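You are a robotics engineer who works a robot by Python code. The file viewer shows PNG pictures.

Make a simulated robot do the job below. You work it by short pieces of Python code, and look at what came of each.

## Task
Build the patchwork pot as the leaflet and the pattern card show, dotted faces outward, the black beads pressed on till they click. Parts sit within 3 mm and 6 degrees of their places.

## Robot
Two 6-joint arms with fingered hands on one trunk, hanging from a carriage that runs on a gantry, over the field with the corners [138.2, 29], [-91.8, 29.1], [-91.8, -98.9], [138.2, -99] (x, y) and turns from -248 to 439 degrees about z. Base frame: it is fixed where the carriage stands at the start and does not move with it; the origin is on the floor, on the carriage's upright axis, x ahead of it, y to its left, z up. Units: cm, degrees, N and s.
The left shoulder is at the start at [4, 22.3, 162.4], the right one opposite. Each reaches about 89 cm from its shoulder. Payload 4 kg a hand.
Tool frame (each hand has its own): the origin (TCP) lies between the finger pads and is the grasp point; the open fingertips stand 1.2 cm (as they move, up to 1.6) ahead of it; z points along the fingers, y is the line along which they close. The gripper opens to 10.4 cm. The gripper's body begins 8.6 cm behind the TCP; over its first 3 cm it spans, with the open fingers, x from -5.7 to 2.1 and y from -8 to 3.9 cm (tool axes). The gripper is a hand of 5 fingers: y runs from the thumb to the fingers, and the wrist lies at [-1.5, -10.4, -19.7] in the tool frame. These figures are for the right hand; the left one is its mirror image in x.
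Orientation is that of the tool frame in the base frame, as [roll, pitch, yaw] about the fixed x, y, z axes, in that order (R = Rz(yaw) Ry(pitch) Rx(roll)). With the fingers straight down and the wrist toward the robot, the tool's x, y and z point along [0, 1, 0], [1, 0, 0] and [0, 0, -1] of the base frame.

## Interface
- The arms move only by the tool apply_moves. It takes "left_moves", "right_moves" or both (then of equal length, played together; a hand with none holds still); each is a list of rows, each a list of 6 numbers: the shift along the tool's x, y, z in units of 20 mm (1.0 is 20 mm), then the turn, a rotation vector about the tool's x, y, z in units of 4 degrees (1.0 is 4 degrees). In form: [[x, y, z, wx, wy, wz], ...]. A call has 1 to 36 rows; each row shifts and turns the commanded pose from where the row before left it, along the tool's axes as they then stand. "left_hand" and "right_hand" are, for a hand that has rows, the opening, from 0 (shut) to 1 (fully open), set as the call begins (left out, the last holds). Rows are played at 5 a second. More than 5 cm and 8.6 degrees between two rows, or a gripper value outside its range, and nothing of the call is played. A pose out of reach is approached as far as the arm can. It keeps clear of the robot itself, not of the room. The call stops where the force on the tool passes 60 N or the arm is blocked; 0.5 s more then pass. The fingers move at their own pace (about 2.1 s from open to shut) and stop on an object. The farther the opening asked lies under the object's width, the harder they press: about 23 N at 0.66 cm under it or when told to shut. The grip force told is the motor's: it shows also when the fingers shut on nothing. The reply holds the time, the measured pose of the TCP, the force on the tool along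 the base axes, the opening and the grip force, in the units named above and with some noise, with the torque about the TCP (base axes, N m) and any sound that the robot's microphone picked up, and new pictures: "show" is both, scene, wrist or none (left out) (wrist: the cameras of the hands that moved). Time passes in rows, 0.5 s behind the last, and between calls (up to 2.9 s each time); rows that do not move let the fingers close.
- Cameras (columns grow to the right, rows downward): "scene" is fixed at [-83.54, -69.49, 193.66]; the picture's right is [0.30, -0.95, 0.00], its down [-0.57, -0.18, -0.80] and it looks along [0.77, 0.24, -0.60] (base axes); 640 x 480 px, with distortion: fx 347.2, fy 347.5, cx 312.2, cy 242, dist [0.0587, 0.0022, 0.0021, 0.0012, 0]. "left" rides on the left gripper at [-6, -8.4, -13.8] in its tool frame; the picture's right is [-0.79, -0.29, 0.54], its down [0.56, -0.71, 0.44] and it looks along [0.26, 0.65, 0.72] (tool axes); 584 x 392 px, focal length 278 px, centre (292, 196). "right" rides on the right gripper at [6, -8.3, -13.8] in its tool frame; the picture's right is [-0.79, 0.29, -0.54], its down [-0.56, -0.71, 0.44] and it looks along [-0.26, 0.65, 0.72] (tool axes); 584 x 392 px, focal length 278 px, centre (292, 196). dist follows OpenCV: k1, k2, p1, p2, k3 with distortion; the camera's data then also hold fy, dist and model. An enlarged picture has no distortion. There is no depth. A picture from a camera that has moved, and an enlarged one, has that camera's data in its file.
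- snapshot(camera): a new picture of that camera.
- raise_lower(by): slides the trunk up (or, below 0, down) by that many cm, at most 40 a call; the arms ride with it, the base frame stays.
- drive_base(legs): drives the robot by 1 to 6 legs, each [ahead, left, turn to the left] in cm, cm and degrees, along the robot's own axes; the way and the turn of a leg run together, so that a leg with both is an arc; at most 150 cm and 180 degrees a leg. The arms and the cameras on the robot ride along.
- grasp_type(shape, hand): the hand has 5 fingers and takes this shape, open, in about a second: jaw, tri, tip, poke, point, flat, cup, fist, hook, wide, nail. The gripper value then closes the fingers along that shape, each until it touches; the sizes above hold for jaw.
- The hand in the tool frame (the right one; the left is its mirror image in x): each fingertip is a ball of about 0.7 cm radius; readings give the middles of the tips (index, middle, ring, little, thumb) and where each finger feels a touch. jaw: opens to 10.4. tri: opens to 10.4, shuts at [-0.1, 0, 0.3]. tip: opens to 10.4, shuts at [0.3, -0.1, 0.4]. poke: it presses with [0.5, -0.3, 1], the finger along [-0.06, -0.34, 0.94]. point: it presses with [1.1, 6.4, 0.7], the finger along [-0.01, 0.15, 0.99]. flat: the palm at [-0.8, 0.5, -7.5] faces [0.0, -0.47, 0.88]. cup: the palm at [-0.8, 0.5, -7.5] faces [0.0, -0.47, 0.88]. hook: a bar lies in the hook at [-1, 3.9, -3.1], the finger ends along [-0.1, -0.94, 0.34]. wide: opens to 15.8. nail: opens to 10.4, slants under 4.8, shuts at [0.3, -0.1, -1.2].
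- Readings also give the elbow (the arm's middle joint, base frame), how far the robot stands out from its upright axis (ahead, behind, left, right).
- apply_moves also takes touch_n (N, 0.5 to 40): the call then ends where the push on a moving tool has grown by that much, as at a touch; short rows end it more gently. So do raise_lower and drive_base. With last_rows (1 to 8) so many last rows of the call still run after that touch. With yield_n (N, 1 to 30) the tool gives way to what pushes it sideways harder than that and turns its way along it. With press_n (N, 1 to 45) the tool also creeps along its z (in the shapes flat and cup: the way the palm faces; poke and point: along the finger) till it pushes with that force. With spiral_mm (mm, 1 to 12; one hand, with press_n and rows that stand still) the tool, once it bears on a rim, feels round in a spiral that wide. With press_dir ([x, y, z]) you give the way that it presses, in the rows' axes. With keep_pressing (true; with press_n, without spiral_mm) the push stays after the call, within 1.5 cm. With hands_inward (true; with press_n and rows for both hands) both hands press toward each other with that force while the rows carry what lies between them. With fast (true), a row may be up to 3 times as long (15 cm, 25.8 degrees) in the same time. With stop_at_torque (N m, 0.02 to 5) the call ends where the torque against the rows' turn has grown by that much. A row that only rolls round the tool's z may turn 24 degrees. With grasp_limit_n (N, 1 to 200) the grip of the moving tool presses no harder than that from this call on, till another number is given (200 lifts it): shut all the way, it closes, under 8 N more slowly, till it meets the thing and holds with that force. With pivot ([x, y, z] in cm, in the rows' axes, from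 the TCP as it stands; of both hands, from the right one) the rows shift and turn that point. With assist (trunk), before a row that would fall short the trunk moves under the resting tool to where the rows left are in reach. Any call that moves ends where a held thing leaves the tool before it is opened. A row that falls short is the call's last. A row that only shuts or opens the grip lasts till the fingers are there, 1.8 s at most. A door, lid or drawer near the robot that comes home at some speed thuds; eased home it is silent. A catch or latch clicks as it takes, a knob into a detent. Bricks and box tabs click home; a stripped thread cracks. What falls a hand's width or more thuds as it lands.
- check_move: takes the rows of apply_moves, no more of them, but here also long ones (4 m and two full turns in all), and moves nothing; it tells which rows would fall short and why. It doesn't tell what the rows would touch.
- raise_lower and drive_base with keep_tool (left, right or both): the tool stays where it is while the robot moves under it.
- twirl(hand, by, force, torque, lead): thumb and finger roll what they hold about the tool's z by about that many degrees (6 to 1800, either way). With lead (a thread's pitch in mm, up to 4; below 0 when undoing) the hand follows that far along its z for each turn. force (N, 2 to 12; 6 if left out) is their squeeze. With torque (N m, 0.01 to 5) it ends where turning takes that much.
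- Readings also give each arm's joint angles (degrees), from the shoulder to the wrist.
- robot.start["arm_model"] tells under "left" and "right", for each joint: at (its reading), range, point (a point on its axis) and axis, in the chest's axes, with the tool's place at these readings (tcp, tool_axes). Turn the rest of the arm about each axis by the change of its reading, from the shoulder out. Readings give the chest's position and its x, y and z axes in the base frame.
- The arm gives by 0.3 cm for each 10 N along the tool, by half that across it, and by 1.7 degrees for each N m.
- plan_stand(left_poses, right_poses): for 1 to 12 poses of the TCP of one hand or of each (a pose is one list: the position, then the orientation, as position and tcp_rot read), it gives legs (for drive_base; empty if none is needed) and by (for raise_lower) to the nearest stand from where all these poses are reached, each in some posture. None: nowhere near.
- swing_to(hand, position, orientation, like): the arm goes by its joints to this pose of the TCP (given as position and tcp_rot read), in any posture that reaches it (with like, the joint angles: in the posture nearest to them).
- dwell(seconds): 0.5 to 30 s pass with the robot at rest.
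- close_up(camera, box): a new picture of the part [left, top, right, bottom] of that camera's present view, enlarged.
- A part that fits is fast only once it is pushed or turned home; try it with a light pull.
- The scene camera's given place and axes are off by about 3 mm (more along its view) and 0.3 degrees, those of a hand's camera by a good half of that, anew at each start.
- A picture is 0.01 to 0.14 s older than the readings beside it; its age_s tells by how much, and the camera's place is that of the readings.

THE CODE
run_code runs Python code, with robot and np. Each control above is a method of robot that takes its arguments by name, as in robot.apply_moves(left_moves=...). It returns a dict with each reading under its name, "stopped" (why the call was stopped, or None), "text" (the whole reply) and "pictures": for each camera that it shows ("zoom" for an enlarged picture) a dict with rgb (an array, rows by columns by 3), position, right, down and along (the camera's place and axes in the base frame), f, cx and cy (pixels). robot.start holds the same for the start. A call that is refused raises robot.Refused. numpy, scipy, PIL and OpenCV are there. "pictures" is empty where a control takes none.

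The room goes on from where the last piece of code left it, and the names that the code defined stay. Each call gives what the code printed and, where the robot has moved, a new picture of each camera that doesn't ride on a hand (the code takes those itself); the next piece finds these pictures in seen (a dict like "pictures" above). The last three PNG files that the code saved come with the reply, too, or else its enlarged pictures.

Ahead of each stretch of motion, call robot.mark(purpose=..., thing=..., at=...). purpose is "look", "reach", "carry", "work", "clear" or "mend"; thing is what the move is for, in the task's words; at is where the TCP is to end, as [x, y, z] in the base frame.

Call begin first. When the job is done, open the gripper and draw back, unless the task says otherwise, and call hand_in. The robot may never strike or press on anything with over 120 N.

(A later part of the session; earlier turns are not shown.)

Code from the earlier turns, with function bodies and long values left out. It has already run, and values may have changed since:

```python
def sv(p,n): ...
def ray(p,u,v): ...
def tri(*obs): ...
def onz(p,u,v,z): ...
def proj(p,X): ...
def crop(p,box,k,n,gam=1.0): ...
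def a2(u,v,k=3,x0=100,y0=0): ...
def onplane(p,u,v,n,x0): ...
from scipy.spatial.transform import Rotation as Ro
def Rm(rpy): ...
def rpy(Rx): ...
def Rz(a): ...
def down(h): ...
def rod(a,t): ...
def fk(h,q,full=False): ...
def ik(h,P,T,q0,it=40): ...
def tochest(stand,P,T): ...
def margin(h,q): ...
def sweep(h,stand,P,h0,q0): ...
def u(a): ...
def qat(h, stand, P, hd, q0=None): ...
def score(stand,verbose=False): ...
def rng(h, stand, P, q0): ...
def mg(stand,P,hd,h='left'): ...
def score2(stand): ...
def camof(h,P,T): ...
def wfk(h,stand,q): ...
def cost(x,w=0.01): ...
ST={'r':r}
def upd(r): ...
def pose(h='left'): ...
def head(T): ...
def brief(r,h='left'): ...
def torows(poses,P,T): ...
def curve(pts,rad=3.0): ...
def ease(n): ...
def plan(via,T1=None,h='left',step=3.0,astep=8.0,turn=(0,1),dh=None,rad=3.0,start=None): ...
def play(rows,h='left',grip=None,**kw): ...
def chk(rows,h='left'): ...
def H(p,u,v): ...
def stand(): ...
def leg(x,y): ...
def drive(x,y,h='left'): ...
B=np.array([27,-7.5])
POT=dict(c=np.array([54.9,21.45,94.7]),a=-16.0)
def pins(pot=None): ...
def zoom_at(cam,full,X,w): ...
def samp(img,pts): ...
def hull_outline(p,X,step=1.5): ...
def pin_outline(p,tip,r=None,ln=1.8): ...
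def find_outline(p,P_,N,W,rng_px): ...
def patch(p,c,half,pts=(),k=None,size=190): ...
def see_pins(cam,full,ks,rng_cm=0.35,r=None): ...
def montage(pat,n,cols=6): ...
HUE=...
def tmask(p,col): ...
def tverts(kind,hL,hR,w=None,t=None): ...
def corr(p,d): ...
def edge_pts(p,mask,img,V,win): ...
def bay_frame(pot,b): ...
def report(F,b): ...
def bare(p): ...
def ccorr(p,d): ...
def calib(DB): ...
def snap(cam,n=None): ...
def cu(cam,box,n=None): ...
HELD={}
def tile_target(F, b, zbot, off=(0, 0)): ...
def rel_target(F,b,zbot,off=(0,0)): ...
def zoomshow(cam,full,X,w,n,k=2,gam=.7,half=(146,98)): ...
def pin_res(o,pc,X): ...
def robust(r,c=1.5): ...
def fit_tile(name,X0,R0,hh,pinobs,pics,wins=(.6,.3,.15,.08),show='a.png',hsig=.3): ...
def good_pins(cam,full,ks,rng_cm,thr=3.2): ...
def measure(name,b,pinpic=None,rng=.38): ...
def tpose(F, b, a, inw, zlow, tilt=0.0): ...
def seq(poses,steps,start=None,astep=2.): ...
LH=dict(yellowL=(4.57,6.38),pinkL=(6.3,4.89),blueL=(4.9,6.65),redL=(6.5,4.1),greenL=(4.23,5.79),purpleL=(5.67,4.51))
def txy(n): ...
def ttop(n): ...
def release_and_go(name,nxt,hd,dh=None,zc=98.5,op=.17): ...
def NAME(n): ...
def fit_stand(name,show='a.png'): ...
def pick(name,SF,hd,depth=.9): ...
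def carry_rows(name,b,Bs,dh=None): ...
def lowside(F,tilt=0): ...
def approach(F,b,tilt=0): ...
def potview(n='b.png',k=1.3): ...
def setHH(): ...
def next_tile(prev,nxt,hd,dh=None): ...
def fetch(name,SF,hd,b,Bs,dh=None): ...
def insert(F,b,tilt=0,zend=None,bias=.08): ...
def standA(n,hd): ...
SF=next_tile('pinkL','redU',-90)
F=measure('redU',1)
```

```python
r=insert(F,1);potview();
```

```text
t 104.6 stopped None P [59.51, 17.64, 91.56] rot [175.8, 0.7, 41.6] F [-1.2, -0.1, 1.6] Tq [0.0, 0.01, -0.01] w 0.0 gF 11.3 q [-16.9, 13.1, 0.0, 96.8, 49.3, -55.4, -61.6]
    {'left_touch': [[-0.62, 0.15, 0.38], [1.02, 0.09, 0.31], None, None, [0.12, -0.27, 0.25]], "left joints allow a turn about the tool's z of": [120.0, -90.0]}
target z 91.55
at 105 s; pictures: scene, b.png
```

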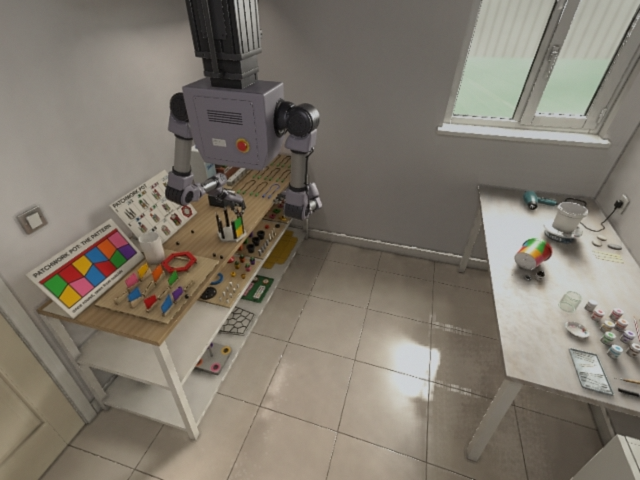

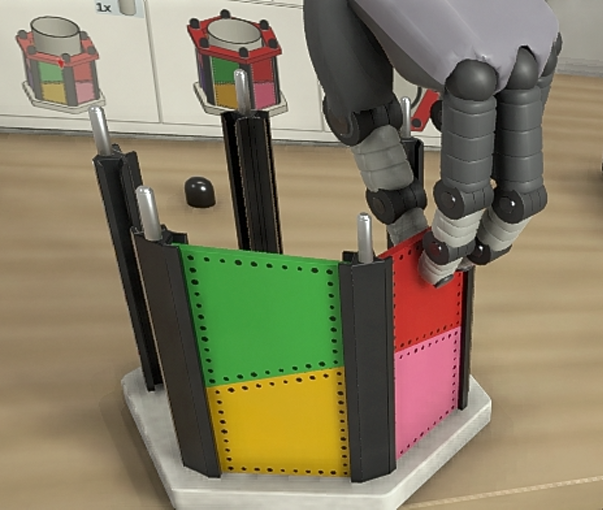

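```python
SF=next_tile('redU','blueL',-90)
```

```text
t 106.3 stopped None P [59.52, 17.63, 91.54] rot [175.9, 0.8, 41.7] F [-1.4, 0.2, -0.2] Tq [0.01, 0.0, 0.01] w 1.75 gF 0.1 q [-16.9, 13.1, 0.0, 96.8, 49.2, -55.4, -61.6]
    {'left_mean force': [0.17, 0.21, 0.39], 'right_mean force': [0.06, -0.03, 0.04], "left joints allow a turn about the tool's z of": [120.0, -90.0]}
None None
10 every row is in reach

t 108.8 stopped None P [48.54, 19.63, 98.29] rot [-179.8, 0.2, -0.3] F [0.5, -0.3, 0.6] Tq [0.02, 0.05, -0.04] w 1.75 gF 0.0 q [-26.9, 25.5, 0.0, 115.9, 59.3, -81.4, -83.5]
    {"left joints allow a turn about the tool's z of": [40.0, -110.0]}
t 112.1 stopped None P [-5.67, 19.61, 98.52] rot [-179.7, 0.3, 0.0] F [-0.3, 0.0, -1.0] Tq [-0.01, 0.0, 0.04] w 1.75 gF 0.1 q [-26.7, 25.5, 0.0, 115.9, 59.3, -81.5, -83.3]
stand [-27.66  -7.73   0.45 155.36]
blueL top middle [-4.19 19.51 87.2 ] yaw 0.13 dx [-0.15 -0.02  0.08  0.13  0.04] n [36, 62]
at 112 s; pictures: scene, b.png, a.png
```

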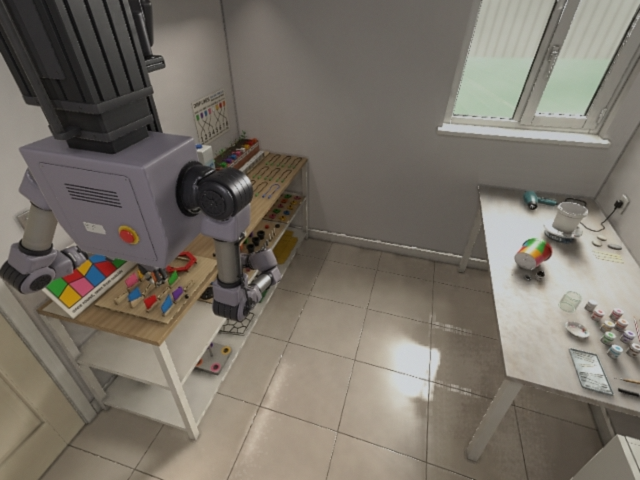

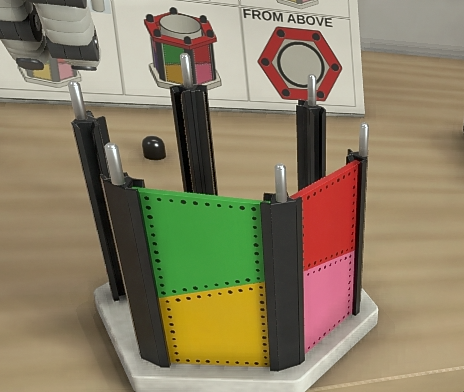

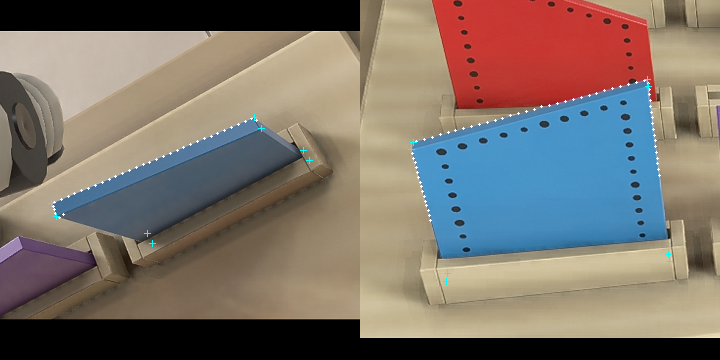

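```python
F=fetch('blueL',SF,-90,2,B)
```

```text
t 114.8 stopped None P [-4.13, 19.16, 86.15] rot [179.8, -0.2, 0.0] F [-0.1, -0.6, -0.8] Tq [-0.01, 0.01, -0.02] w 1.75 gF 0.0 q [-14.7, 14.5, 0.0, 85.3, 53.6, -75.7, -103.4]
    {"left joints allow a turn about the tool's z of": [80.0, -90.0]}
t 116.5 stopped None P [-4.15, 19.19, 86.15] rot [179.8, -0.2, 0.0] F [0.3, 0.5, -0.8] Tq [0.04, -0.01, -0.02] w 0.03 gF 11.9 q [-14.7, 14.6, 0.0, 85.3, 53.6, -75.7, -103.4]
    {'left_mean force': [-0.06, 0.01, 0.12], 'left_touch': [[-0.59, 0.19, 0.3], [0.97, 0.14, 0.34], None, None, [0.1, -0.29, 0.31]], 'right_mean force': [-0.07, 0.02, -0.09], "left joints allow a turn about the tool's z of": [80.0, -90.0]}
22
every row is in reach

t 121.4 stopped None P [6.63, 23.08, 100.65] rot [179.7, -0.6, 105.2] F [-0.2, 0.5, 0.5] Tq [0.01, 0.02, 0.0] w 0.03 gF 12.0 q [-23.5, 1.4, 0.0, 112.6, -10.6, -53.4, 19.0]
    {'left_touch': [[-0.6, 0.14, 0.29], [1.01, 0.16, 0.31], None, None, [0.11, -0.22, 0.32]], "left joints allow a turn about the tool's z of": [130.0, -50.0]}
t 124.6 stopped None P [61.0, 23.76, 100.64] rot [179.7, -0.5, 105.5] F [0.2, -0.2, 0.0] Tq [-0.03, 0.02, -0.03] w 0.03 gF 11.8 q [-23.6, 1.4, 0.0, 112.6, -10.6, -53.3, 18.9]
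    {'left_touch': [[-0.69, 0.14, 0.27], [0.98, 0.15, 0.3], None, None, [0.06, -0.24, 0.28]]}
stand [ 27.2   -7.16   0.99 155.47]
left pins [(0, [0.05, -0.03], 3.8, ''), (1, [0.08, -0.01], 3.5, ''), (5, [0.08, -0.01], 4.1, '')]
right pins [(0, [-0.08, -0.08], 3.7, ''), (1, [-0.08, -0.08], 4.1, ''), (2, [-0.09, -0.19], 5.3, ''), (3, [-0.13, -0.25], 4.0, ''), (4, [-0.11, -0.11], 4.9, ''), (5, [-0.09, 0.1], 4.0, '')]
pot [55.05 21.55 94.62] -14.97 pin res [('l0', [0.3, 1.0]), ('l1', [0.2, -5.0]), ('l5', [-0.2, 0.0]), ('r0', [-0.1, -0.4]), ('r1', [-0.2, -0.7]), ('r2', [-0.5, 1.3]), ('r3', [0.2, 3.1]), ('r4', [-0.2, 0.2]), ('r5', [0.3, -4.3])] h [4.99 6.76] n [84, 89]
cam corr {'left': [-0.06, 0.04, -0.05, 0.04, -0.08, -0.03], 'right': [0.05, -0.04, -0.03, -0.08, 0.04, -0.01]}
tile corners in bay frame (along, inward, z rel. pin tips): [[-2.49, -0.3, 1.44], [3.28, -0.11, 1.43], [3.31, -0.58, 8.17], [-2.47, -0.64, 6.42]] rot [4.   0.21 1.82]
in tool [-0.24 -0.18  4.58]
at 125 s; pictures: scene, a.png
```

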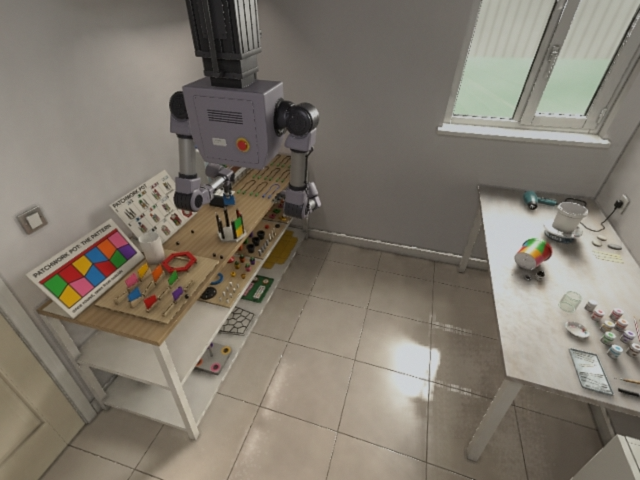

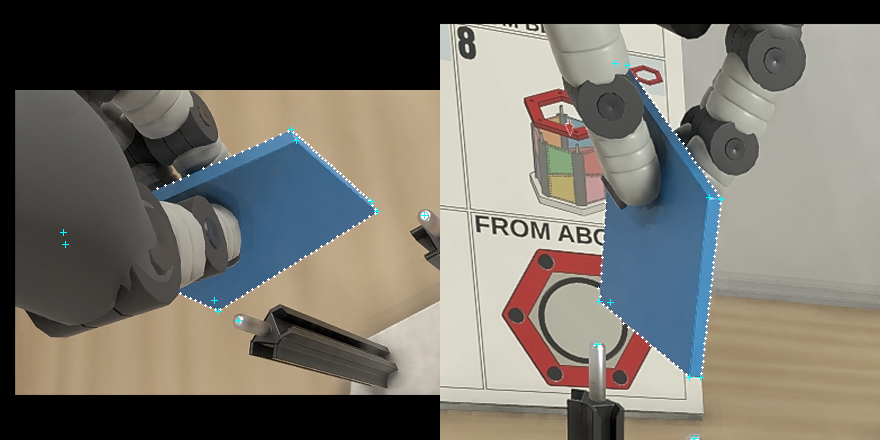

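```python
r=approach(F,2,-4);F=measure('blueL',2)
```

```text
t 127.2 stopped None P [60.73, 23.1, 97.95] rot [175.8, -5.1, 103.9] F [-0.4, 0.3, 0.5] Tq [0.01, -0.01, -0.02] w 0.03 gF 11.9 q [-25.0, -2.8, 0.0, 106.0, -20.0, -42.2, 19.0]
    {'left_touch': [[-0.61, 0.14, 0.32], [1.02, 0.17, 0.27], None, None, [0.13, -0.2, 0.3]], "left joints allow a turn about the tool's z of": [140.0, -30.0]}
left pins [(0, [0.18, 0.13], 4.0, ''), (1, [0.24, 0.18], 3.9, ''), (5, [0.18, 0.09], 4.1, '')]
right pins [(0, [-0.14, 0.1], 4.5, ''), (1, [-0.12, 0.21], 3.0, 'X'), (2, [-0.13, 0.07], 5.2, ''), (3, [-0.16, -0.0], 4.0, ''), (4, [-0.11, 0.12], 4.9, ''), (5, [-0.09, 0.19], 3.9, '')]
pot [54.95 21.51 94.56] -14.76 pin res [('l0', [-0.8, -0.9]), ('l1', [0.6, -6.7]), ('l5', [0.3, 0.7]), ('r0', [1.5, 0.8]), ('r2', [-1.9, 1.6]), ('r3', [0.2, 3.5]), ('r4', [0.5, 0.8]), ('r5', [-1.0, -1.2])] h [5.04 6.78] n [84, 83]
cam corr {'left': [-0.04, 0.05, 0.07, 0.07, -0.15, -0.07], 'right': [0.04, -0.05, 0.07, 0.05, -0.02, 0.06]}
tile corners in bay frame (along, inward, z rel. pin tips): [[-2.74, -0.09, -1.42], [3.01, -0.05, -0.98], [2.49, -0.03, 5.78], [-3.13, -0.07, 3.6]] rot [-0.21 -4.41  0.36]
in tool [-0.29 -0.31  4.57]
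at 127 s; pictures: scene, a.png
```

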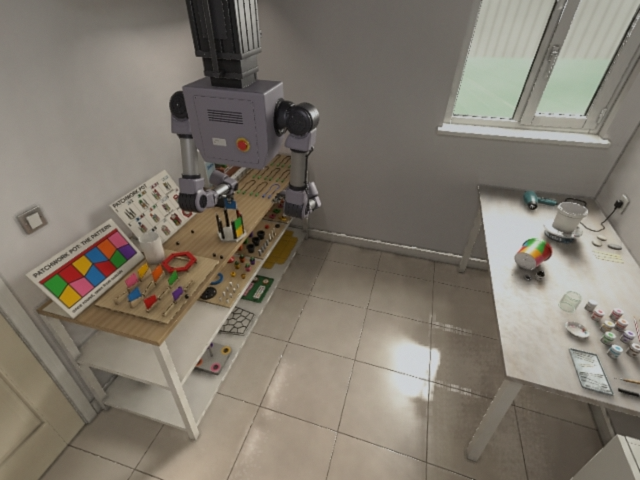

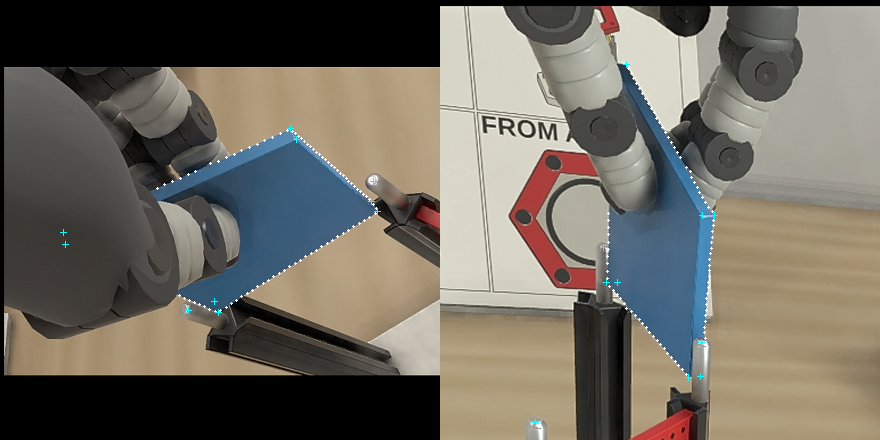

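```python
r=insert(F,2,-4);potview();LH['blueL']=tuple(F['hh']);setHH()
crop(zoom_at('left',snap('left'),pose()[0]-[0,0,3],260),[0,0,584,392],1.3,'c.png',.8)
```

```text
t 131.4 stopped None P [60.6, 23.13, 91.45] rot [175.9, -0.3, 103.2] F [0.7, 0.4, -0.2] Tq [-0.01, -0.02, 0.0] w 0.02 gF 12.1 q [-22.6, 0.5, 0.0, 91.7, -16.2, -29.7, 23.9]
    {'left_touch': [[-0.57, 0.16, 0.24], [1.04, 0.19, 0.33], None, None, [0.17, -0.23, 0.32]], "left joints allow a turn about the tool's z of": [180.0, -150.0]}
target z 91.35
at 131 s; pictures: scene, b.png, c.png
```

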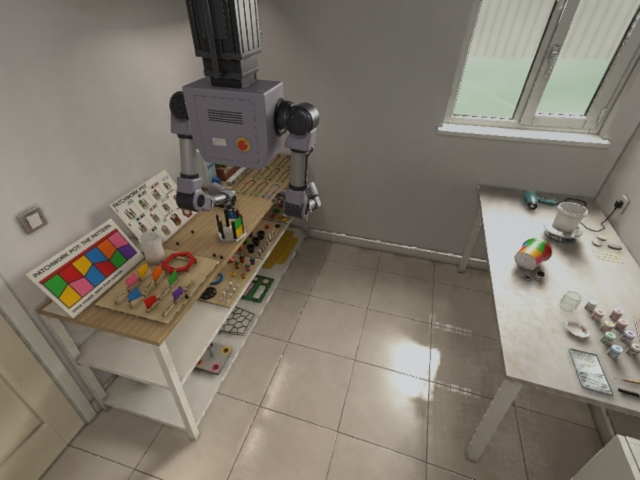

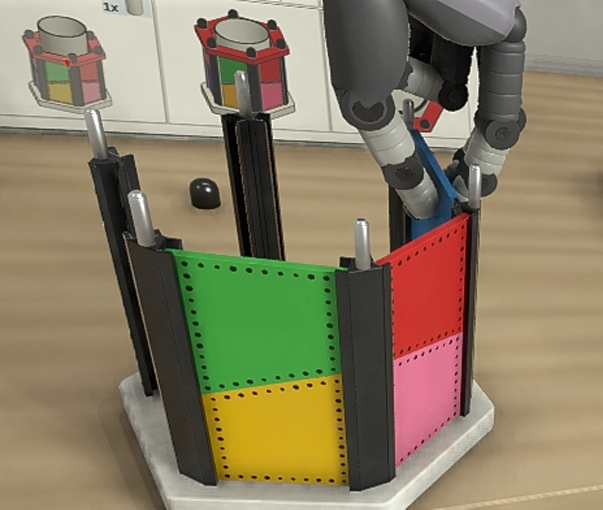

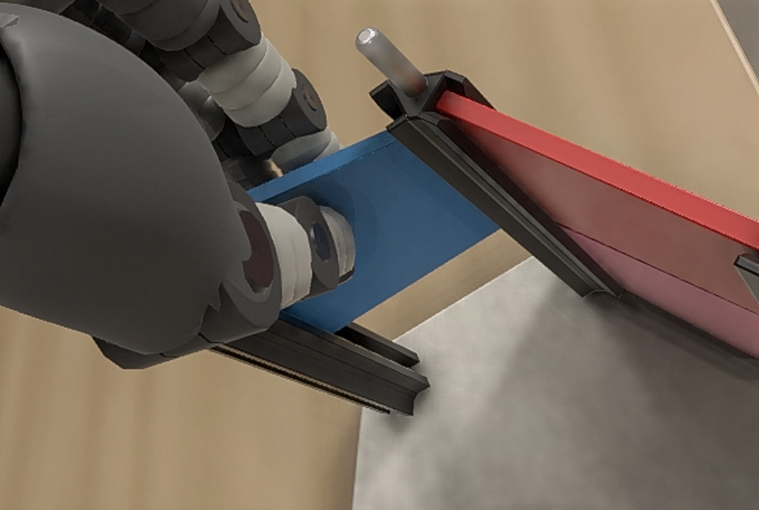

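```python
def next_tile(prev,nxt,hd,dh=None):
    P,T=pose();robot.mark(purpose='clear',thing=NAME(prev),at=[float(P[0]),float(P[1]),97.0])
    r=play([[0]*6]*2,grip=.17);print(r.get('left_touch'),r.get('sound'))
    crop(zoom_at('left',snap('left'),pose()[0]-[0,0,6],260),[0,0,584,392],1,'c.png',.8)
    P,T=pose();A=standA(nxt,hd);zc=98.5;tg=np.r_[txy(nxt),zc]+np.r_[stand()[:2]-A,0]
    robot.mark(purpose='reach',thing=NAME(nxt),at=[*map(float,txy(nxt)),float(ttop(nxt)-.9)])
    if dh is None: dh=(hd-head(T)+180)%360-180
    P1=np.r_[P[:2],96.8];rows=plan([P1],T,step=2.0)[:-1];Pn,Tn=P,T
    for row in rows: Pn=Pn+Tn@np.array(row[:3])*2
    rows+=plan([[P[0],P[1],zc+.2],tg],down(hd),rad=2.0,step=2.6,dh=dh,start=(Pn,Tn),turn=(.04,1))
    c=robot.check_move(left_moves=rows[:36]);print(len(rows),c['text'][:400].split('left fingertips')[0])
    if 'every row is in reach' not in c['text']: return None
    r=play(rows)
    if r['stopped']: return None
    potview('b.png',1.0);r=drive(*A);return fit_stand(nxt)
SF=next_tile('blueL','yellowU',-90)
```

```text
t 133.1 stopped None P [60.59, 23.12, 91.45] rot [175.9, -0.3, 103.2] F [-0.2, -0.6, -0.9] Tq [0.02, -0.02, -0.01] w 1.81 gF 0.0 q [-22.6, 0.5, 0.0, 91.8, -16.2, -29.8, 23.8]
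    {'left_mean force': [-0.19, 0.34, -0.08], 'right_mean force': [0.08, 0.03, -0.13], "left joints allow a turn about the tool's z of": [180.0, -150.0]}
None None
19 every row is in reach

t 137.4 stopped None P [49.24, 33.74, 98.34] rot [-179.9, -0.2, 0.1] F [0.4, 0.9, 0.4] Tq [0.02, 0.01, 0.01] w 1.81 gF 0.1 q [-27.6, 49.7, 0.0, 101.8, 85.2, -69.1, -95.5]
    {"left joints allow a turn about the tool's z of": [50.0, -230.0]}
t 140.1 stopped None P [10.18, 42.73, 98.32] rot [-179.7, -0.1, 0.4] F [-0.8, 0.2, -0.1] Tq [-0.02, 0.02, -0.05] w 1.81 gF 0.1 q [-27.6, 49.6, 0.0, 101.9, 85.1, -69.1, -95.3]
stand [-11.58   1.72   1.22 155.44]
yellowU top middle [10.85 42.85 87.36] yaw -0.03 dx [ 0.05 -0.08  0.09 -0.03 -0.  ] n [52, 58]
at 140 s; pictures: scene, c.png, b.png, a.png
```

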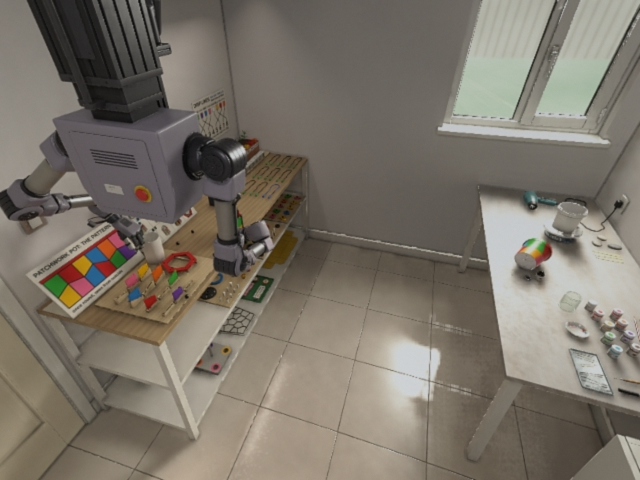

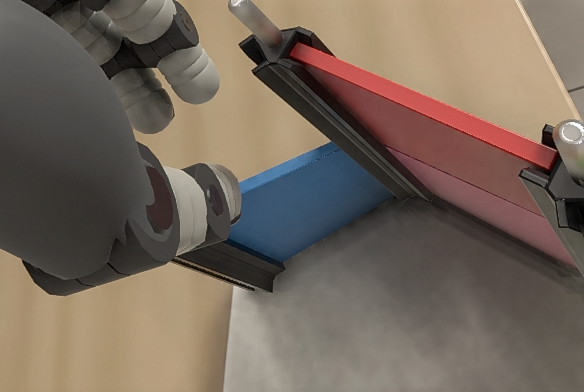

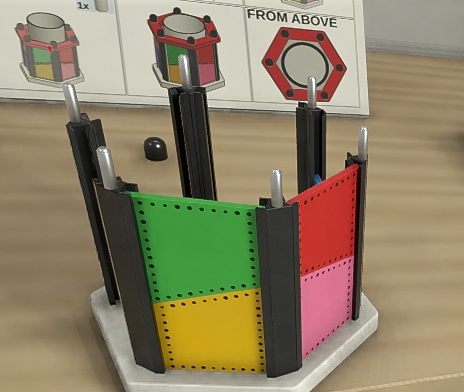

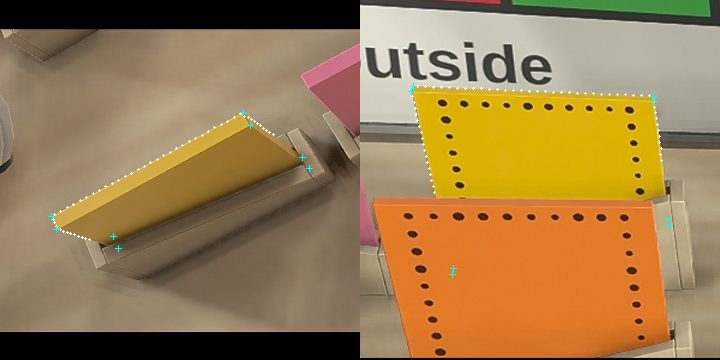

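```python
def leg(x,y):
    s=stand();t=-s[2] if abs(s[2])>.4 else 0.;d=Rz(s[2]+t/2).T@[x-s[0],y-s[1],0];return [float(d[0]),float(d[1]),float(t)]
F=fetch('yellowU',SF,-90,2,B)
```

```text
t 142.8 stopped None P [10.94, 42.66, 86.47] rot [179.9, -0.1, -0.1] F [0.6, 0.0, 0.5] Tq [-0.05, 0.0, 0.0] w 1.81 gF 0.0 q [-9.9, 30.3, 0.0, 70.7, 71.2, -75.9, -115.5]
    {"left joints allow a turn about the tool's z of": [70.0, -90.0]}
t 144.5 stopped None P [10.96, 42.65, 86.47] rot [179.9, -0.1, -0.1] F [0.7, -0.6, -0.5] Tq [-0.02, -0.01, -0.02] w 0.15 gF 12.2 q [-9.9, 30.3, 0.0, 70.6, 71.2, -75.9, -115.5]
    {'left_mean force': [-0.08, -0.12, 0.0], 'left_touch': [[-0.56, 0.19, 0.42], [0.99, 0.23, 0.3], None, None, [0.01, -0.16, 0.31]], 'right_mean force': [0.0, -0.17, 0.08], "left joints allow a turn about the tool's z of": [70.0, -90.0]}
21
every row is in reach

t 149.2 stopped None P [22.15, 32.57, 101.04] rot [-179.9, 0.2, 105.5] F [0.0, -0.3, -1.0] Tq [-0.04, -0.02, 0.01] w 0.11 gF 12.0 q [-23.5, 1.3, 0.0, 113.4, -9.5, -54.4, 18.3]
    {'left_touch': [[-0.62, 0.23, 0.31], [0.98, 0.15, 0.3], None, None, [-0.02, -0.3, 0.31]], "left joints allow a turn about the tool's z of": [130.0, -40.0]}
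t 151.9 stopped None P [61.05, 22.81, 100.88] rot [-179.9, 0.0, 104.5] F [-0.6, 0.3, -1.1] Tq [0.0, -0.01, 0.0] w 0.12 gF 11.9 q [-23.5, 1.3, 0.0, 113.4, -9.5, -54.3, 18.2]
    {'left_touch': [[-0.62, 0.21, 0.33], [0.98, 0.03, 0.19], None, None, [-0.01, -0.36, 0.33]]}
stand [ 26.6   -7.58   0.23 155.39]
left pins [(0, [-0.08, 0.31], 4.1, 'X'), (1, [0.06, -0.18], 3.6, ''), (5, [-0.03, -0.18], 4.4, '')]
right pins [(0, [-0.0, -0.03], 3.6, ''), (1, [0.01, 0.02], 4.1, ''), (2, [0.01, -0.15], 5.3, ''), (3, [-0.04, -0.27], 4.2, 'X'), (4, [-0.0, -0.11], 4.8, ''), (5, [-0.01, -0.03], 3.9, '')]
pot [55.06 21.55 94.58] -14.87 pin res [('l1', [0.5, -1.1]), ('l5', [0.1, 0.3]), ('r0', [-0.2, 0.1]), ('r1', [-0.7, -0.6]), ('r2', [-0.2, 2.6]), ('r4', [0.1, 2.2]), ('r5', [0.2, -0.0])] h [6.02 4.24] n [85, 81]
cam corr {'left': [-0.11, 0.06, 0.05, 0.07, -0.13, -0.04], 'right': [0.09, -0.05, 0.01, 0.04, 0.07, -0.05]}
tile corners in bay frame (along, inward, z rel. pin tips): [[-3.51, 0.23, 1.36], [2.23, 0.35, 3.24], [2.17, -0.02, 7.46], [-3.59, -0.3, 7.36]] rot [ 5.07 -0.88  2.8 ]
in tool [-0.36  0.02 -1.11]
at 152 s; pictures: scene, a.png
```

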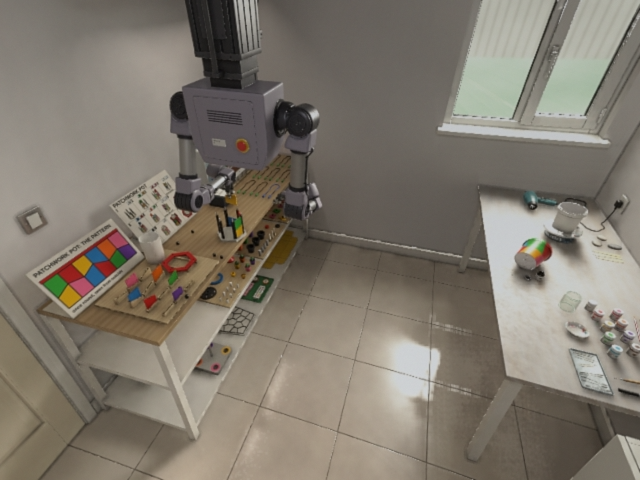

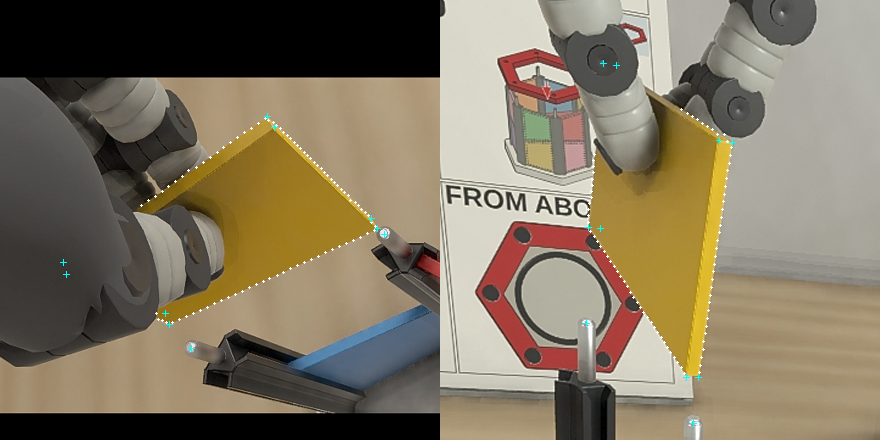

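```python
r=approach(F,2);F=measure('yellowU',2,rng=.3)
```

```text
t 154.3 stopped None P [60.6, 23.55, 98.02] rot [175.1, 0.7, 101.6] F [0.0, -0.2, -0.3] Tq [0.0, -0.02, 0.0] w 0.12 gF 12.0 q [-26.2, 3.5, 0.0, 107.6, -8.7, -40.6, 18.9]
    {'left_touch': [[-0.62, 0.17, 0.39], [0.97, 0.1, 0.33], None, None, [0.04, -0.35, 0.32]], "left joints allow a turn about the tool's z of": [140.0, -140.0]}
left pins [(0, [0.04, 0.13], 3.7, ''), (1, [-0.06, 0.11], 3.6, ''), (5, [0.04, 0.09], 3.6, '')]
right pins [(0, [-0.15, -0.07], 4.7, ''), (1, [-0.12, 0.05], 4.2, ''), (2, [-0.14, -0.13], 5.4, ''), (3, [-0.16, -0.09], 4.0, ''), (4, [-0.13, -0.07], 4.6, ''), (5, [-0.11, 0.01], 3.9, '')]
pot [54.95 21.55 94.62] -14.81 pin res [('l0', [-0.6, -8.0]), ('l1', [0.2, 0.9]), ('l5', [0.1, 0.4]), ('r0', [3.8, -0.5]), ('r1', [0.1, -2.6]), ('r2', [-0.5, 0.4]), ('r3', [0.6, 0.2]), ('r4', [-0.3, -0.0]), ('r5', [0.2, -2.0])] h [6.03 4.24] n [85, 67]
cam corr {'left': [-0.01, 0.0, -0.05, -0.04, -0.06, -0.02], 'right': [0.01, -0.0, -0.01, -0.06, 0.05, 0.01]}
tile corners in bay frame (along, inward, z rel. pin tips): [[-2.79, 0.06, -1.59], [2.98, 0.06, 0.19], [2.99, 0.04, 4.43], [-2.78, 0.02, 4.44]] rot [0.31 0.12 0.15]
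in tool [-0.36  0.06 -1.03]
at 154 s; pictures: scene, a.png
```

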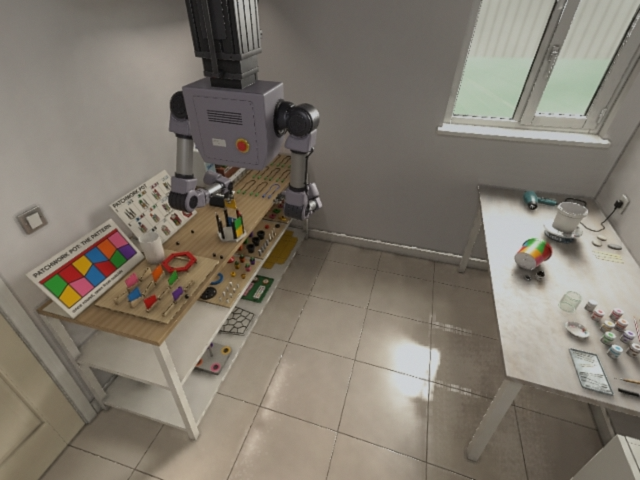

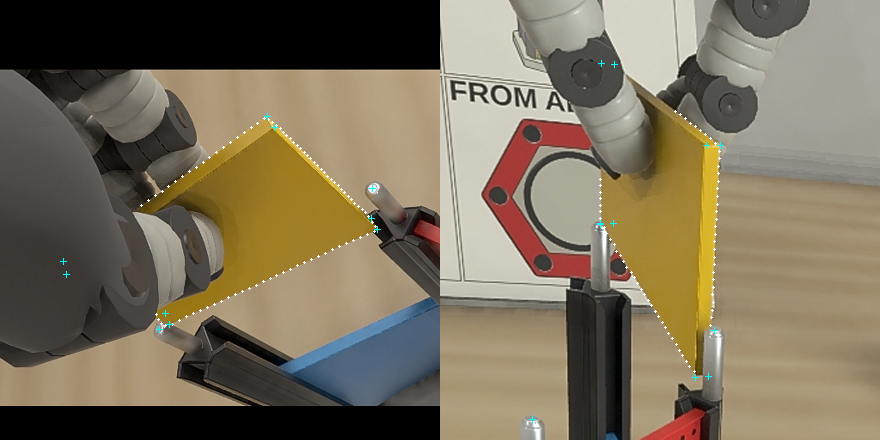

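```python
def lview(n='c.png'): crop(zoom_at('left',snap('left'),pose()[0]-[0,0,4],260),[0,0,584,392],1.2,n,.8)
r=insert(F,2);lview()
```

```text
t 157.5 stopped stopped in row 14 (left hand): the force on the tool changed by as much as was asked; the commanded pose now lies on the row's line, as far along as the tool got P [60.65, 23.43, 94.33] rot [174.7, 0.8, 101.6] F [-0.9, -0.5, 0.5] Tq [0.03, 0.01, 0.02] w 0.16 gF 11.3 q [-24.6, 2.8, 0.0, 98.8, -10.9, -33.1, 20.8]
    {'left_touch': [[-0.6, 0.14, 0.32], [1.0, 0.01, 0.33], None, None, [-0.05, -0.31, 0.3]], "left joints allow a turn about the tool's z of": [180.0, -160.0], 'stopped in row 14 (left hand)': "the force on the tool changed by as much as was asked; the commanded pose now lies on the row's line, as far along as the tool got"}
target z 91.48
at 158 s; pictures: scene, c.png
```

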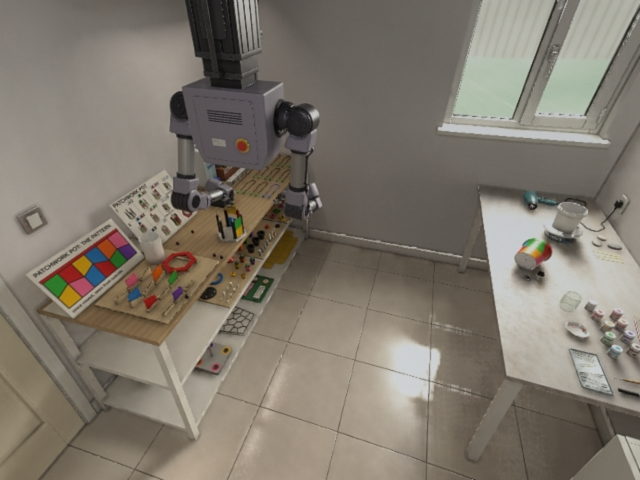

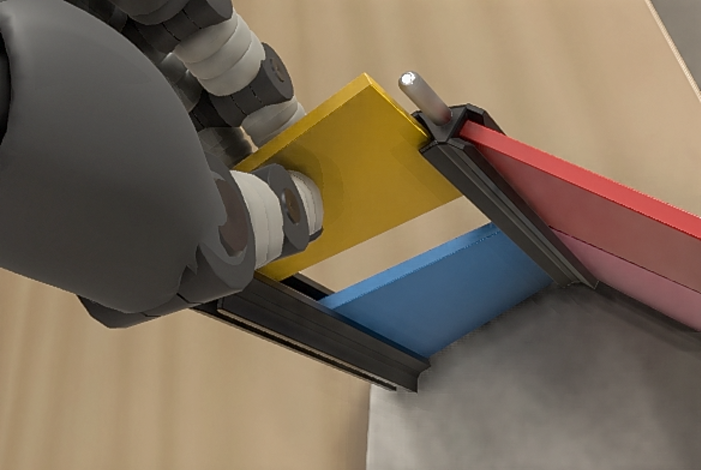

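```python
F0=F;F=measure('yellowU',2,rng=.3);potview();
```

```text
left pins [(0, [0.17, -0.05], 4.0, ''), (1, [-0.07, 0.2], 0.9, 'X'), (5, [0.12, -0.03], 3.3, '')]
right pins [(0, [-0.04, -0.04], 4.9, ''), (1, [-0.28, -0.16], 1.8, 'X'), (2, [0.0, -0.08], 5.3, ''), (3, [-0.0, -0.06], 4.0, ''), (4, [0.0, -0.05], 4.9, ''), (5, [-0.0, 0.05], 3.9, '')]
pot [55.03 21.51 94.58] -14.97 pin res [('l0', [-0.5, -0.1]), ('l5', [0.3, -0.2]), ('r0', [2.9, 0.2]), ('r2', [-0.4, 0.7]), ('r3', [0.8, 0.4]), ('r4', [-0.5, 0.4]), ('r5', [-0.6, -1.7])] h [6.01 4.3 ] n [68, 33]
cam corr {'left': [0.01, 0.07, 0.08, 0.01, -0.04, 0.1], 'right': [-0.01, -0.07, 0.01, -0.09, -0.01, -0.13]}
tile corners in bay frame (along, inward, z rel. pin tips): [[-2.95, 0.04, -5.26], [2.86, -0.01, -3.67], [2.95, -0.04, 0.63], [-2.82, -0.0, 0.75]] rot [ 0.36  1.23 -0.38]
in tool [-0.34  0.16 -0.92]
at 158 s; pictures: a.png, b.png
```

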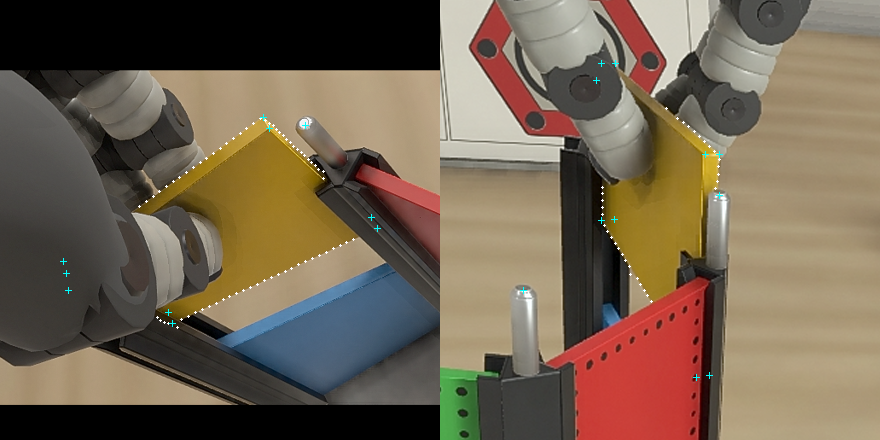

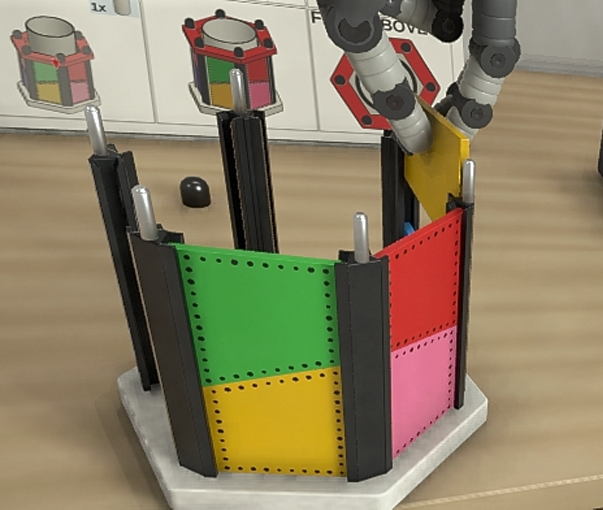

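```python
F['hh']=HELD['hh']=F0['hh']
ps=[tpose(F,2,0.01,0,-5.5),tpose(F,2,0.01,0,-2.1-max(F['hh']))]
r=play(seq(ps,[.25,.5]),touch_n=3.5);print(ps[-1][0]);lview()
```

```text
t 159.2 stopped None P [60.52, 23.28, 91.57] rot [174.4, -0.8, 101.7] F [-1.7, -0.6, 2.2] Tq [0.02, 0.03, 0.07] w 0.15 gF 12.0 q [-22.8, 1.9, 0.0, 91.4, -16.2, -27.8, 24.1]
    {'left_touch': [[-0.6, 0.06, 0.23], [0.93, 0.01, 0.26], None, None, [0.03, -0.3, 0.24]], "left joints allow a turn about the tool's z of": [180.0, -160.0]}
[60.64 23.39 91.55]
at 159 s; pictures: scene, c.png
```

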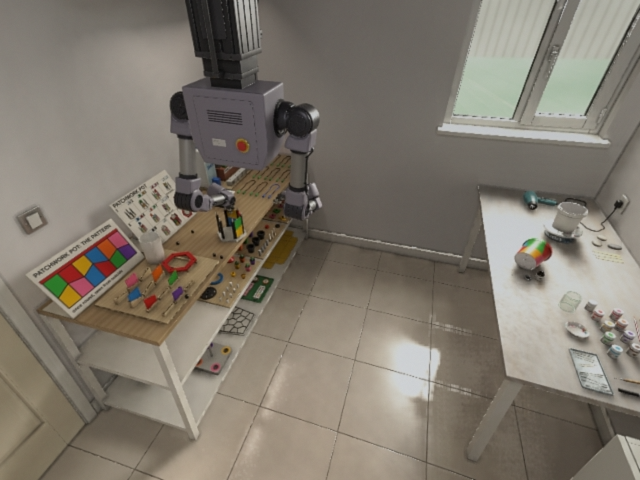

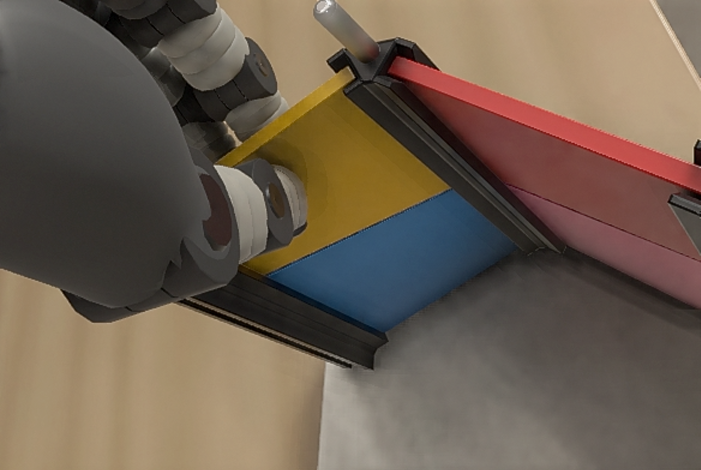

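```python
SF=next_tile('yellowU','redL',-90)
```

```text
t 160.7 stopped None P [60.62, 23.25, 91.59] rot [174.4, -0.8, 101.7] F [-0.1, 0.4, -0.4] Tq [0.03, -0.01, -0.02] w 1.84 gF 0.1 q [-22.8, 1.9, 0.0, 91.2, -16.2, -27.7, 24.1]
    {'left_mean force': [-0.35, -0.3, 0.95], 'right_mean force': [0.21, 0.17, -0.02], "left joints allow a turn about the tool's z of": [180.0, -160.0]}
None None
18 every row is in reach

t 164.8 stopped None P [48.66, 27.39, 98.48] rot [179.7, -0.3, 0.3] F [-0.6, 0.1, -1.2] Tq [0.0, 0.04, -0.02] w 1.85 gF 0.0 q [-28.9, 42.1, 0.0, 109.6, 75.7, -70.9, -88.1]
    {"left joints allow a turn about the tool's z of": [50.0, -230.0]}
t 168.0 stopped None P [-3.93, 27.43, 98.48] rot [179.6, -0.2, 0.5] F [-0.4, 0.1, -0.3] Tq [0.01, 0.0, 0.02] w 1.85 gF 0.0 q [-28.8, 42.1, 0.0, 109.6, 75.7, -70.9, -87.9]
stand [-25.77  -7.55   0.58 155.23]
redL top middle [-4.15 27.5  86.76] yaw 0.19 dx [-0.11  0.17  0.11  0.19 -0.07] n [36, 58]
at 168 s; pictures: scene, c.png, b.png, a.png
```

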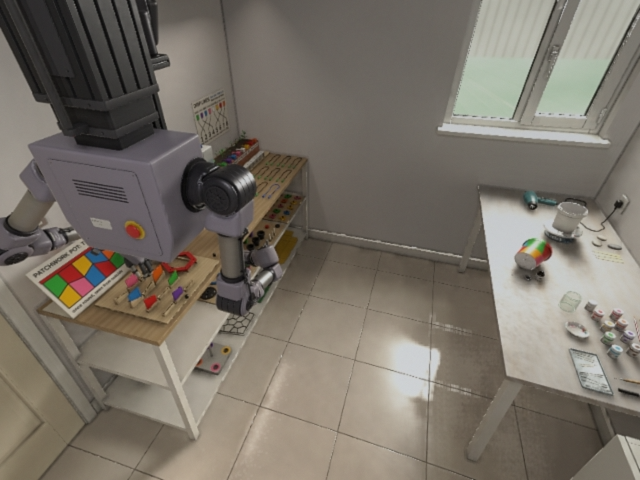

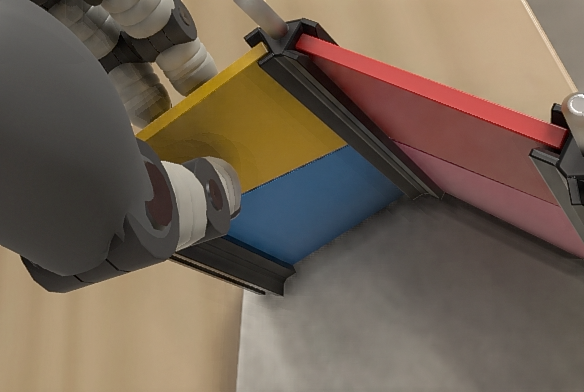

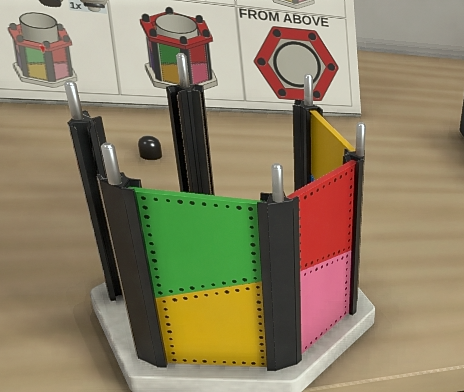

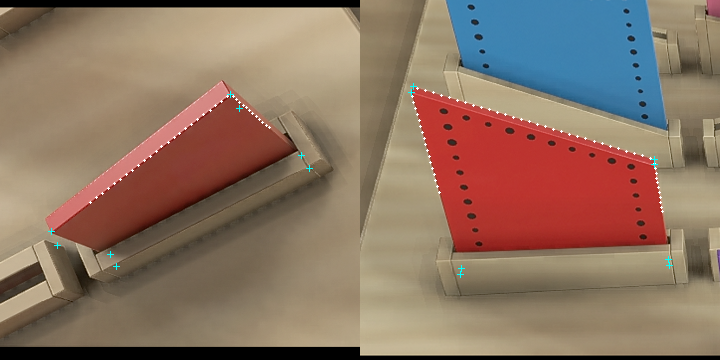

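```python
HUE['red']=(358,14,.3);HUE['pink']=(340,18,.25);HUE['orange']=(19,9,.5)
SF=fit_stand('redL')
```

```text
redL top middle [-4.05 27.14 86.63] yaw 0.01 dx [-0.01 -0.19 -0.02  0.01 -0.07] n [52, 58]
at 168 s; pictures: a.png
```

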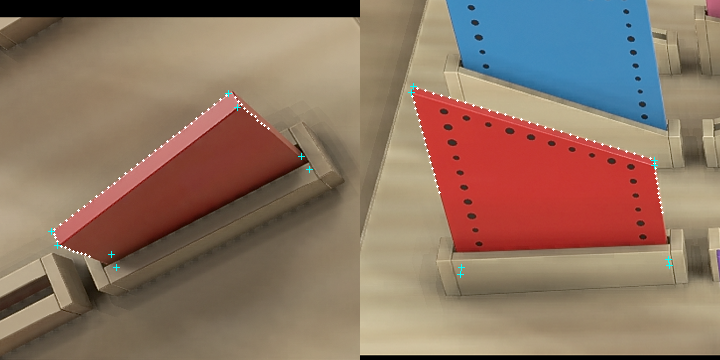

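```python
VIEWS=[F0['obs'],F['obs']]
_measure=measure
def measure(name,b,pinpic=None,rng=.35):
    F=_measure(name,b,pinpic,rng);VIEWS.append(F['obs']);return F
def endpose(rows,P,T):
    for row in rows: P=P+T@np.array(row[:3])*2;T=T@Ro.from_rotvec(np.radians(4*np.array(row[3:]))).as_matrix()
    return P,T
def carry_rows(name,b,Bs,dh=None):
    P,T=pose();Fd=dict(pot=POT,kind=name[-1],hh=HELD['hh']);P1,T1=tpose(Fd,b,0,0,1.3)
    robot.mark(purpose='carry',thing=NAME(name),at=[float(P1[0]),float(P1[1]),91.3])
    tg=P1-np.r_[Bs-stand()[:2],0]
    rows=plan([P+[0,0,8.5]],T,step=2.0)[:-1];st=endpose(rows,P,T)
    rows+=plan([[P[0],P[1],P1[2]-2],tg],T1,turn=(.03,1),step=2.8,dh=dh,start=st,astep=8.3)
    r=robot.check_move(left_moves=rows[:36]);print(len(rows),r['text'][:400].split('left fingertips')[0])
    return rows,'every row is in reach' in r['text']
def fetch(name,SF,hd,b,Bs,dh=None,depth=.9):
    if not pick(name,SF,hd,depth): print('grip not confirmed');return None
    rows,ok=carry_rows(name,b,Bs,dh)
    if not ok: return None
    r=play(rows)
    if r['stopped']: return None
    r=drive(*Bs);return measure(name,b)
# dry run of the turn in the arm model
s=stand();q=np.array(ST['r']['left_joint angles']);P0=np.r_[txy('redL'),96];P1=np.r_[POT['c'][:2]+6*u(75)[:2]-(B-s[:2]),101]
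for f in np.linspace(0,1,12):
    q,e=ik('left',*tochest(s,P0+(P1-P0)*f,down(-90+165*f)),q);print(q.round(),round(e,2))
F=fetch('redL',SF,-90,3,B,dh=165,depth=1.05)
```

```text
[-26.  37.   0. 105.  72. -74. -92.] 0.0
[-31.  40.   0. 108.  73. -61. -79.] 0.01
[-35.  40.   0. 111.  69. -50. -64.] 0.02
[-38.  38.   0. 114.  58. -42. -46.] 0.0
[-40.  33.   0. 116.  42. -38. -26.] 0.01
[-40.  26.   0. 116.  24. -37.  -6.] 0.01
[-39.  19.   0. 116.   8. -39.  12.] 0.01
[-37.  13.   0. 115.  -7. -44.  29.] 0.01
[-34.   6.   0. 114. -19. -50.  43.] 0.01
[-30.   1.   0. 112. -29. -58.  56.] 0.0
[-26.  -3.   0. 110. -36. -67.  67.] 0.0
[-20.  -5.   0. 107. -41. -77.  78.] 0.0
t 170.8 stopped None P [-3.91, 26.99, 85.57] rot [179.9, -0.1, 0.0] F [-0.4, 0.4, -0.4] Tq [0.0, 0.01, -0.04] w 1.85 gF 0.2 q [-14.4, 24.1, 0.0, 78.7, 64.4, -73.6, -109.5]
    {"left joints allow a turn about the tool's z of": [70.0, -90.0]}
t 172.3 stopped None P [-3.95, 26.99, 85.57] rot [179.9, 0.0, 0.0] F [0.2, -0.7, 0.6] Tq [0.04, 0.02, 0.01] w 0.11 gF 12.0 q [-14.4, 24.1, 0.0, 78.7, 64.4, -73.6, -109.5]
    {'left_mean force': [-0.19, -0.04, 0.37], 'left_touch': [[-0.61, 0.06, 0.42], [1.03, 0.06, 0.25], None, None, [-0.06, -0.29, 0.25]], 'right_mean force': [-0.15, -0.07, -0.14], "left joints allow a turn about the tool's z of": [70.0, -90.0]}
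28 every row is in reach

t 178.4 stopped None P [3.79, 27.3, 100.16] rot [179.7, -0.4, 165.2] F [0.0, 0.2, -0.4] Tq [-0.01, 0.0, 0.01] w 0.08 gF 11.9 q [-20.2, -4.9, 0.0, 104.5, -41.5, -75.6, 80.0]
    {'left_touch': [[-0.63, 0.0, 0.37], [0.99, 0.16, 0.21], None, None, [-0.01, -0.25, 0.3]], "left joints allow a turn about the tool's z of": [200.0, -60.0]}
t 181.7 stopped None P [56.93, 27.34, 100.13] rot [179.7, -0.3, 165.0] F [0.2, 0.2, 0.4] Tq [0.02, 0.04, 0.0] w 0.0 gF 12.1 q [-20.3, -4.9, 0.0, 104.6, -41.4, -75.6, 79.8]
    {'left_touch': [[-0.57, 0.01, 0.43], [1.02, 0.1, 0.29], None, None, [-0.05, -0.4, 0.29]]}
stand [ 27.31  -7.55   0.41 155.37]
left pins [(0, [-0.03, 0.04], 4.2, ''), (1, [-0.03, 0.06], 4.2, ''), (2, [0.22, 0.15], 2.9, 'X')]
right pins [(0, [-0.14, -0.04], 3.8, ''), (1, [-0.16, -0.08], 4.0, ''), (2, [-0.18, -0.16], 5.2, ''), (3, [-0.18, -0.13], 4.1, ''), (4, [-0.14, -0.09], 4.9, ''), (5, [-0.12, -0.01], 4.0, '')]
pot [54.98 21.53 94.59] -14.91 pin res [('l0', [-0.1, 0.1]), ('l1', [1.4, 0.3]), ('r0', [-0.1, -2.0]), ('r1', [-0.4, -1.3]), ('r2', [-0.9, 0.7]), ('r3', [-0.1, 1.0]), ('r4', [-0.2, 0.3]), ('r5', [0.2, -2.1])] h [6.78 4.18] n [90, 96]
cam corr {'left': [-0.07, 0.04, 0.06, -0.0, -0.22, 0.02], 'right': [0.07, -0.03, -0.01, -0.08, 0.24, -0.13]}
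tile corners in bay frame (along, inward, z rel. pin tips): [[-3.47, 0.36, 1.22], [2.29, 0.23, 1.44], [2.12, -0.11, 5.61], [-3.75, -0.19, 7.97]] rot [ 4.66 -2.31 -1.15]
in tool [-0.23 -0.47  4.21]
at 182 s; pictures: scene, a.png
```

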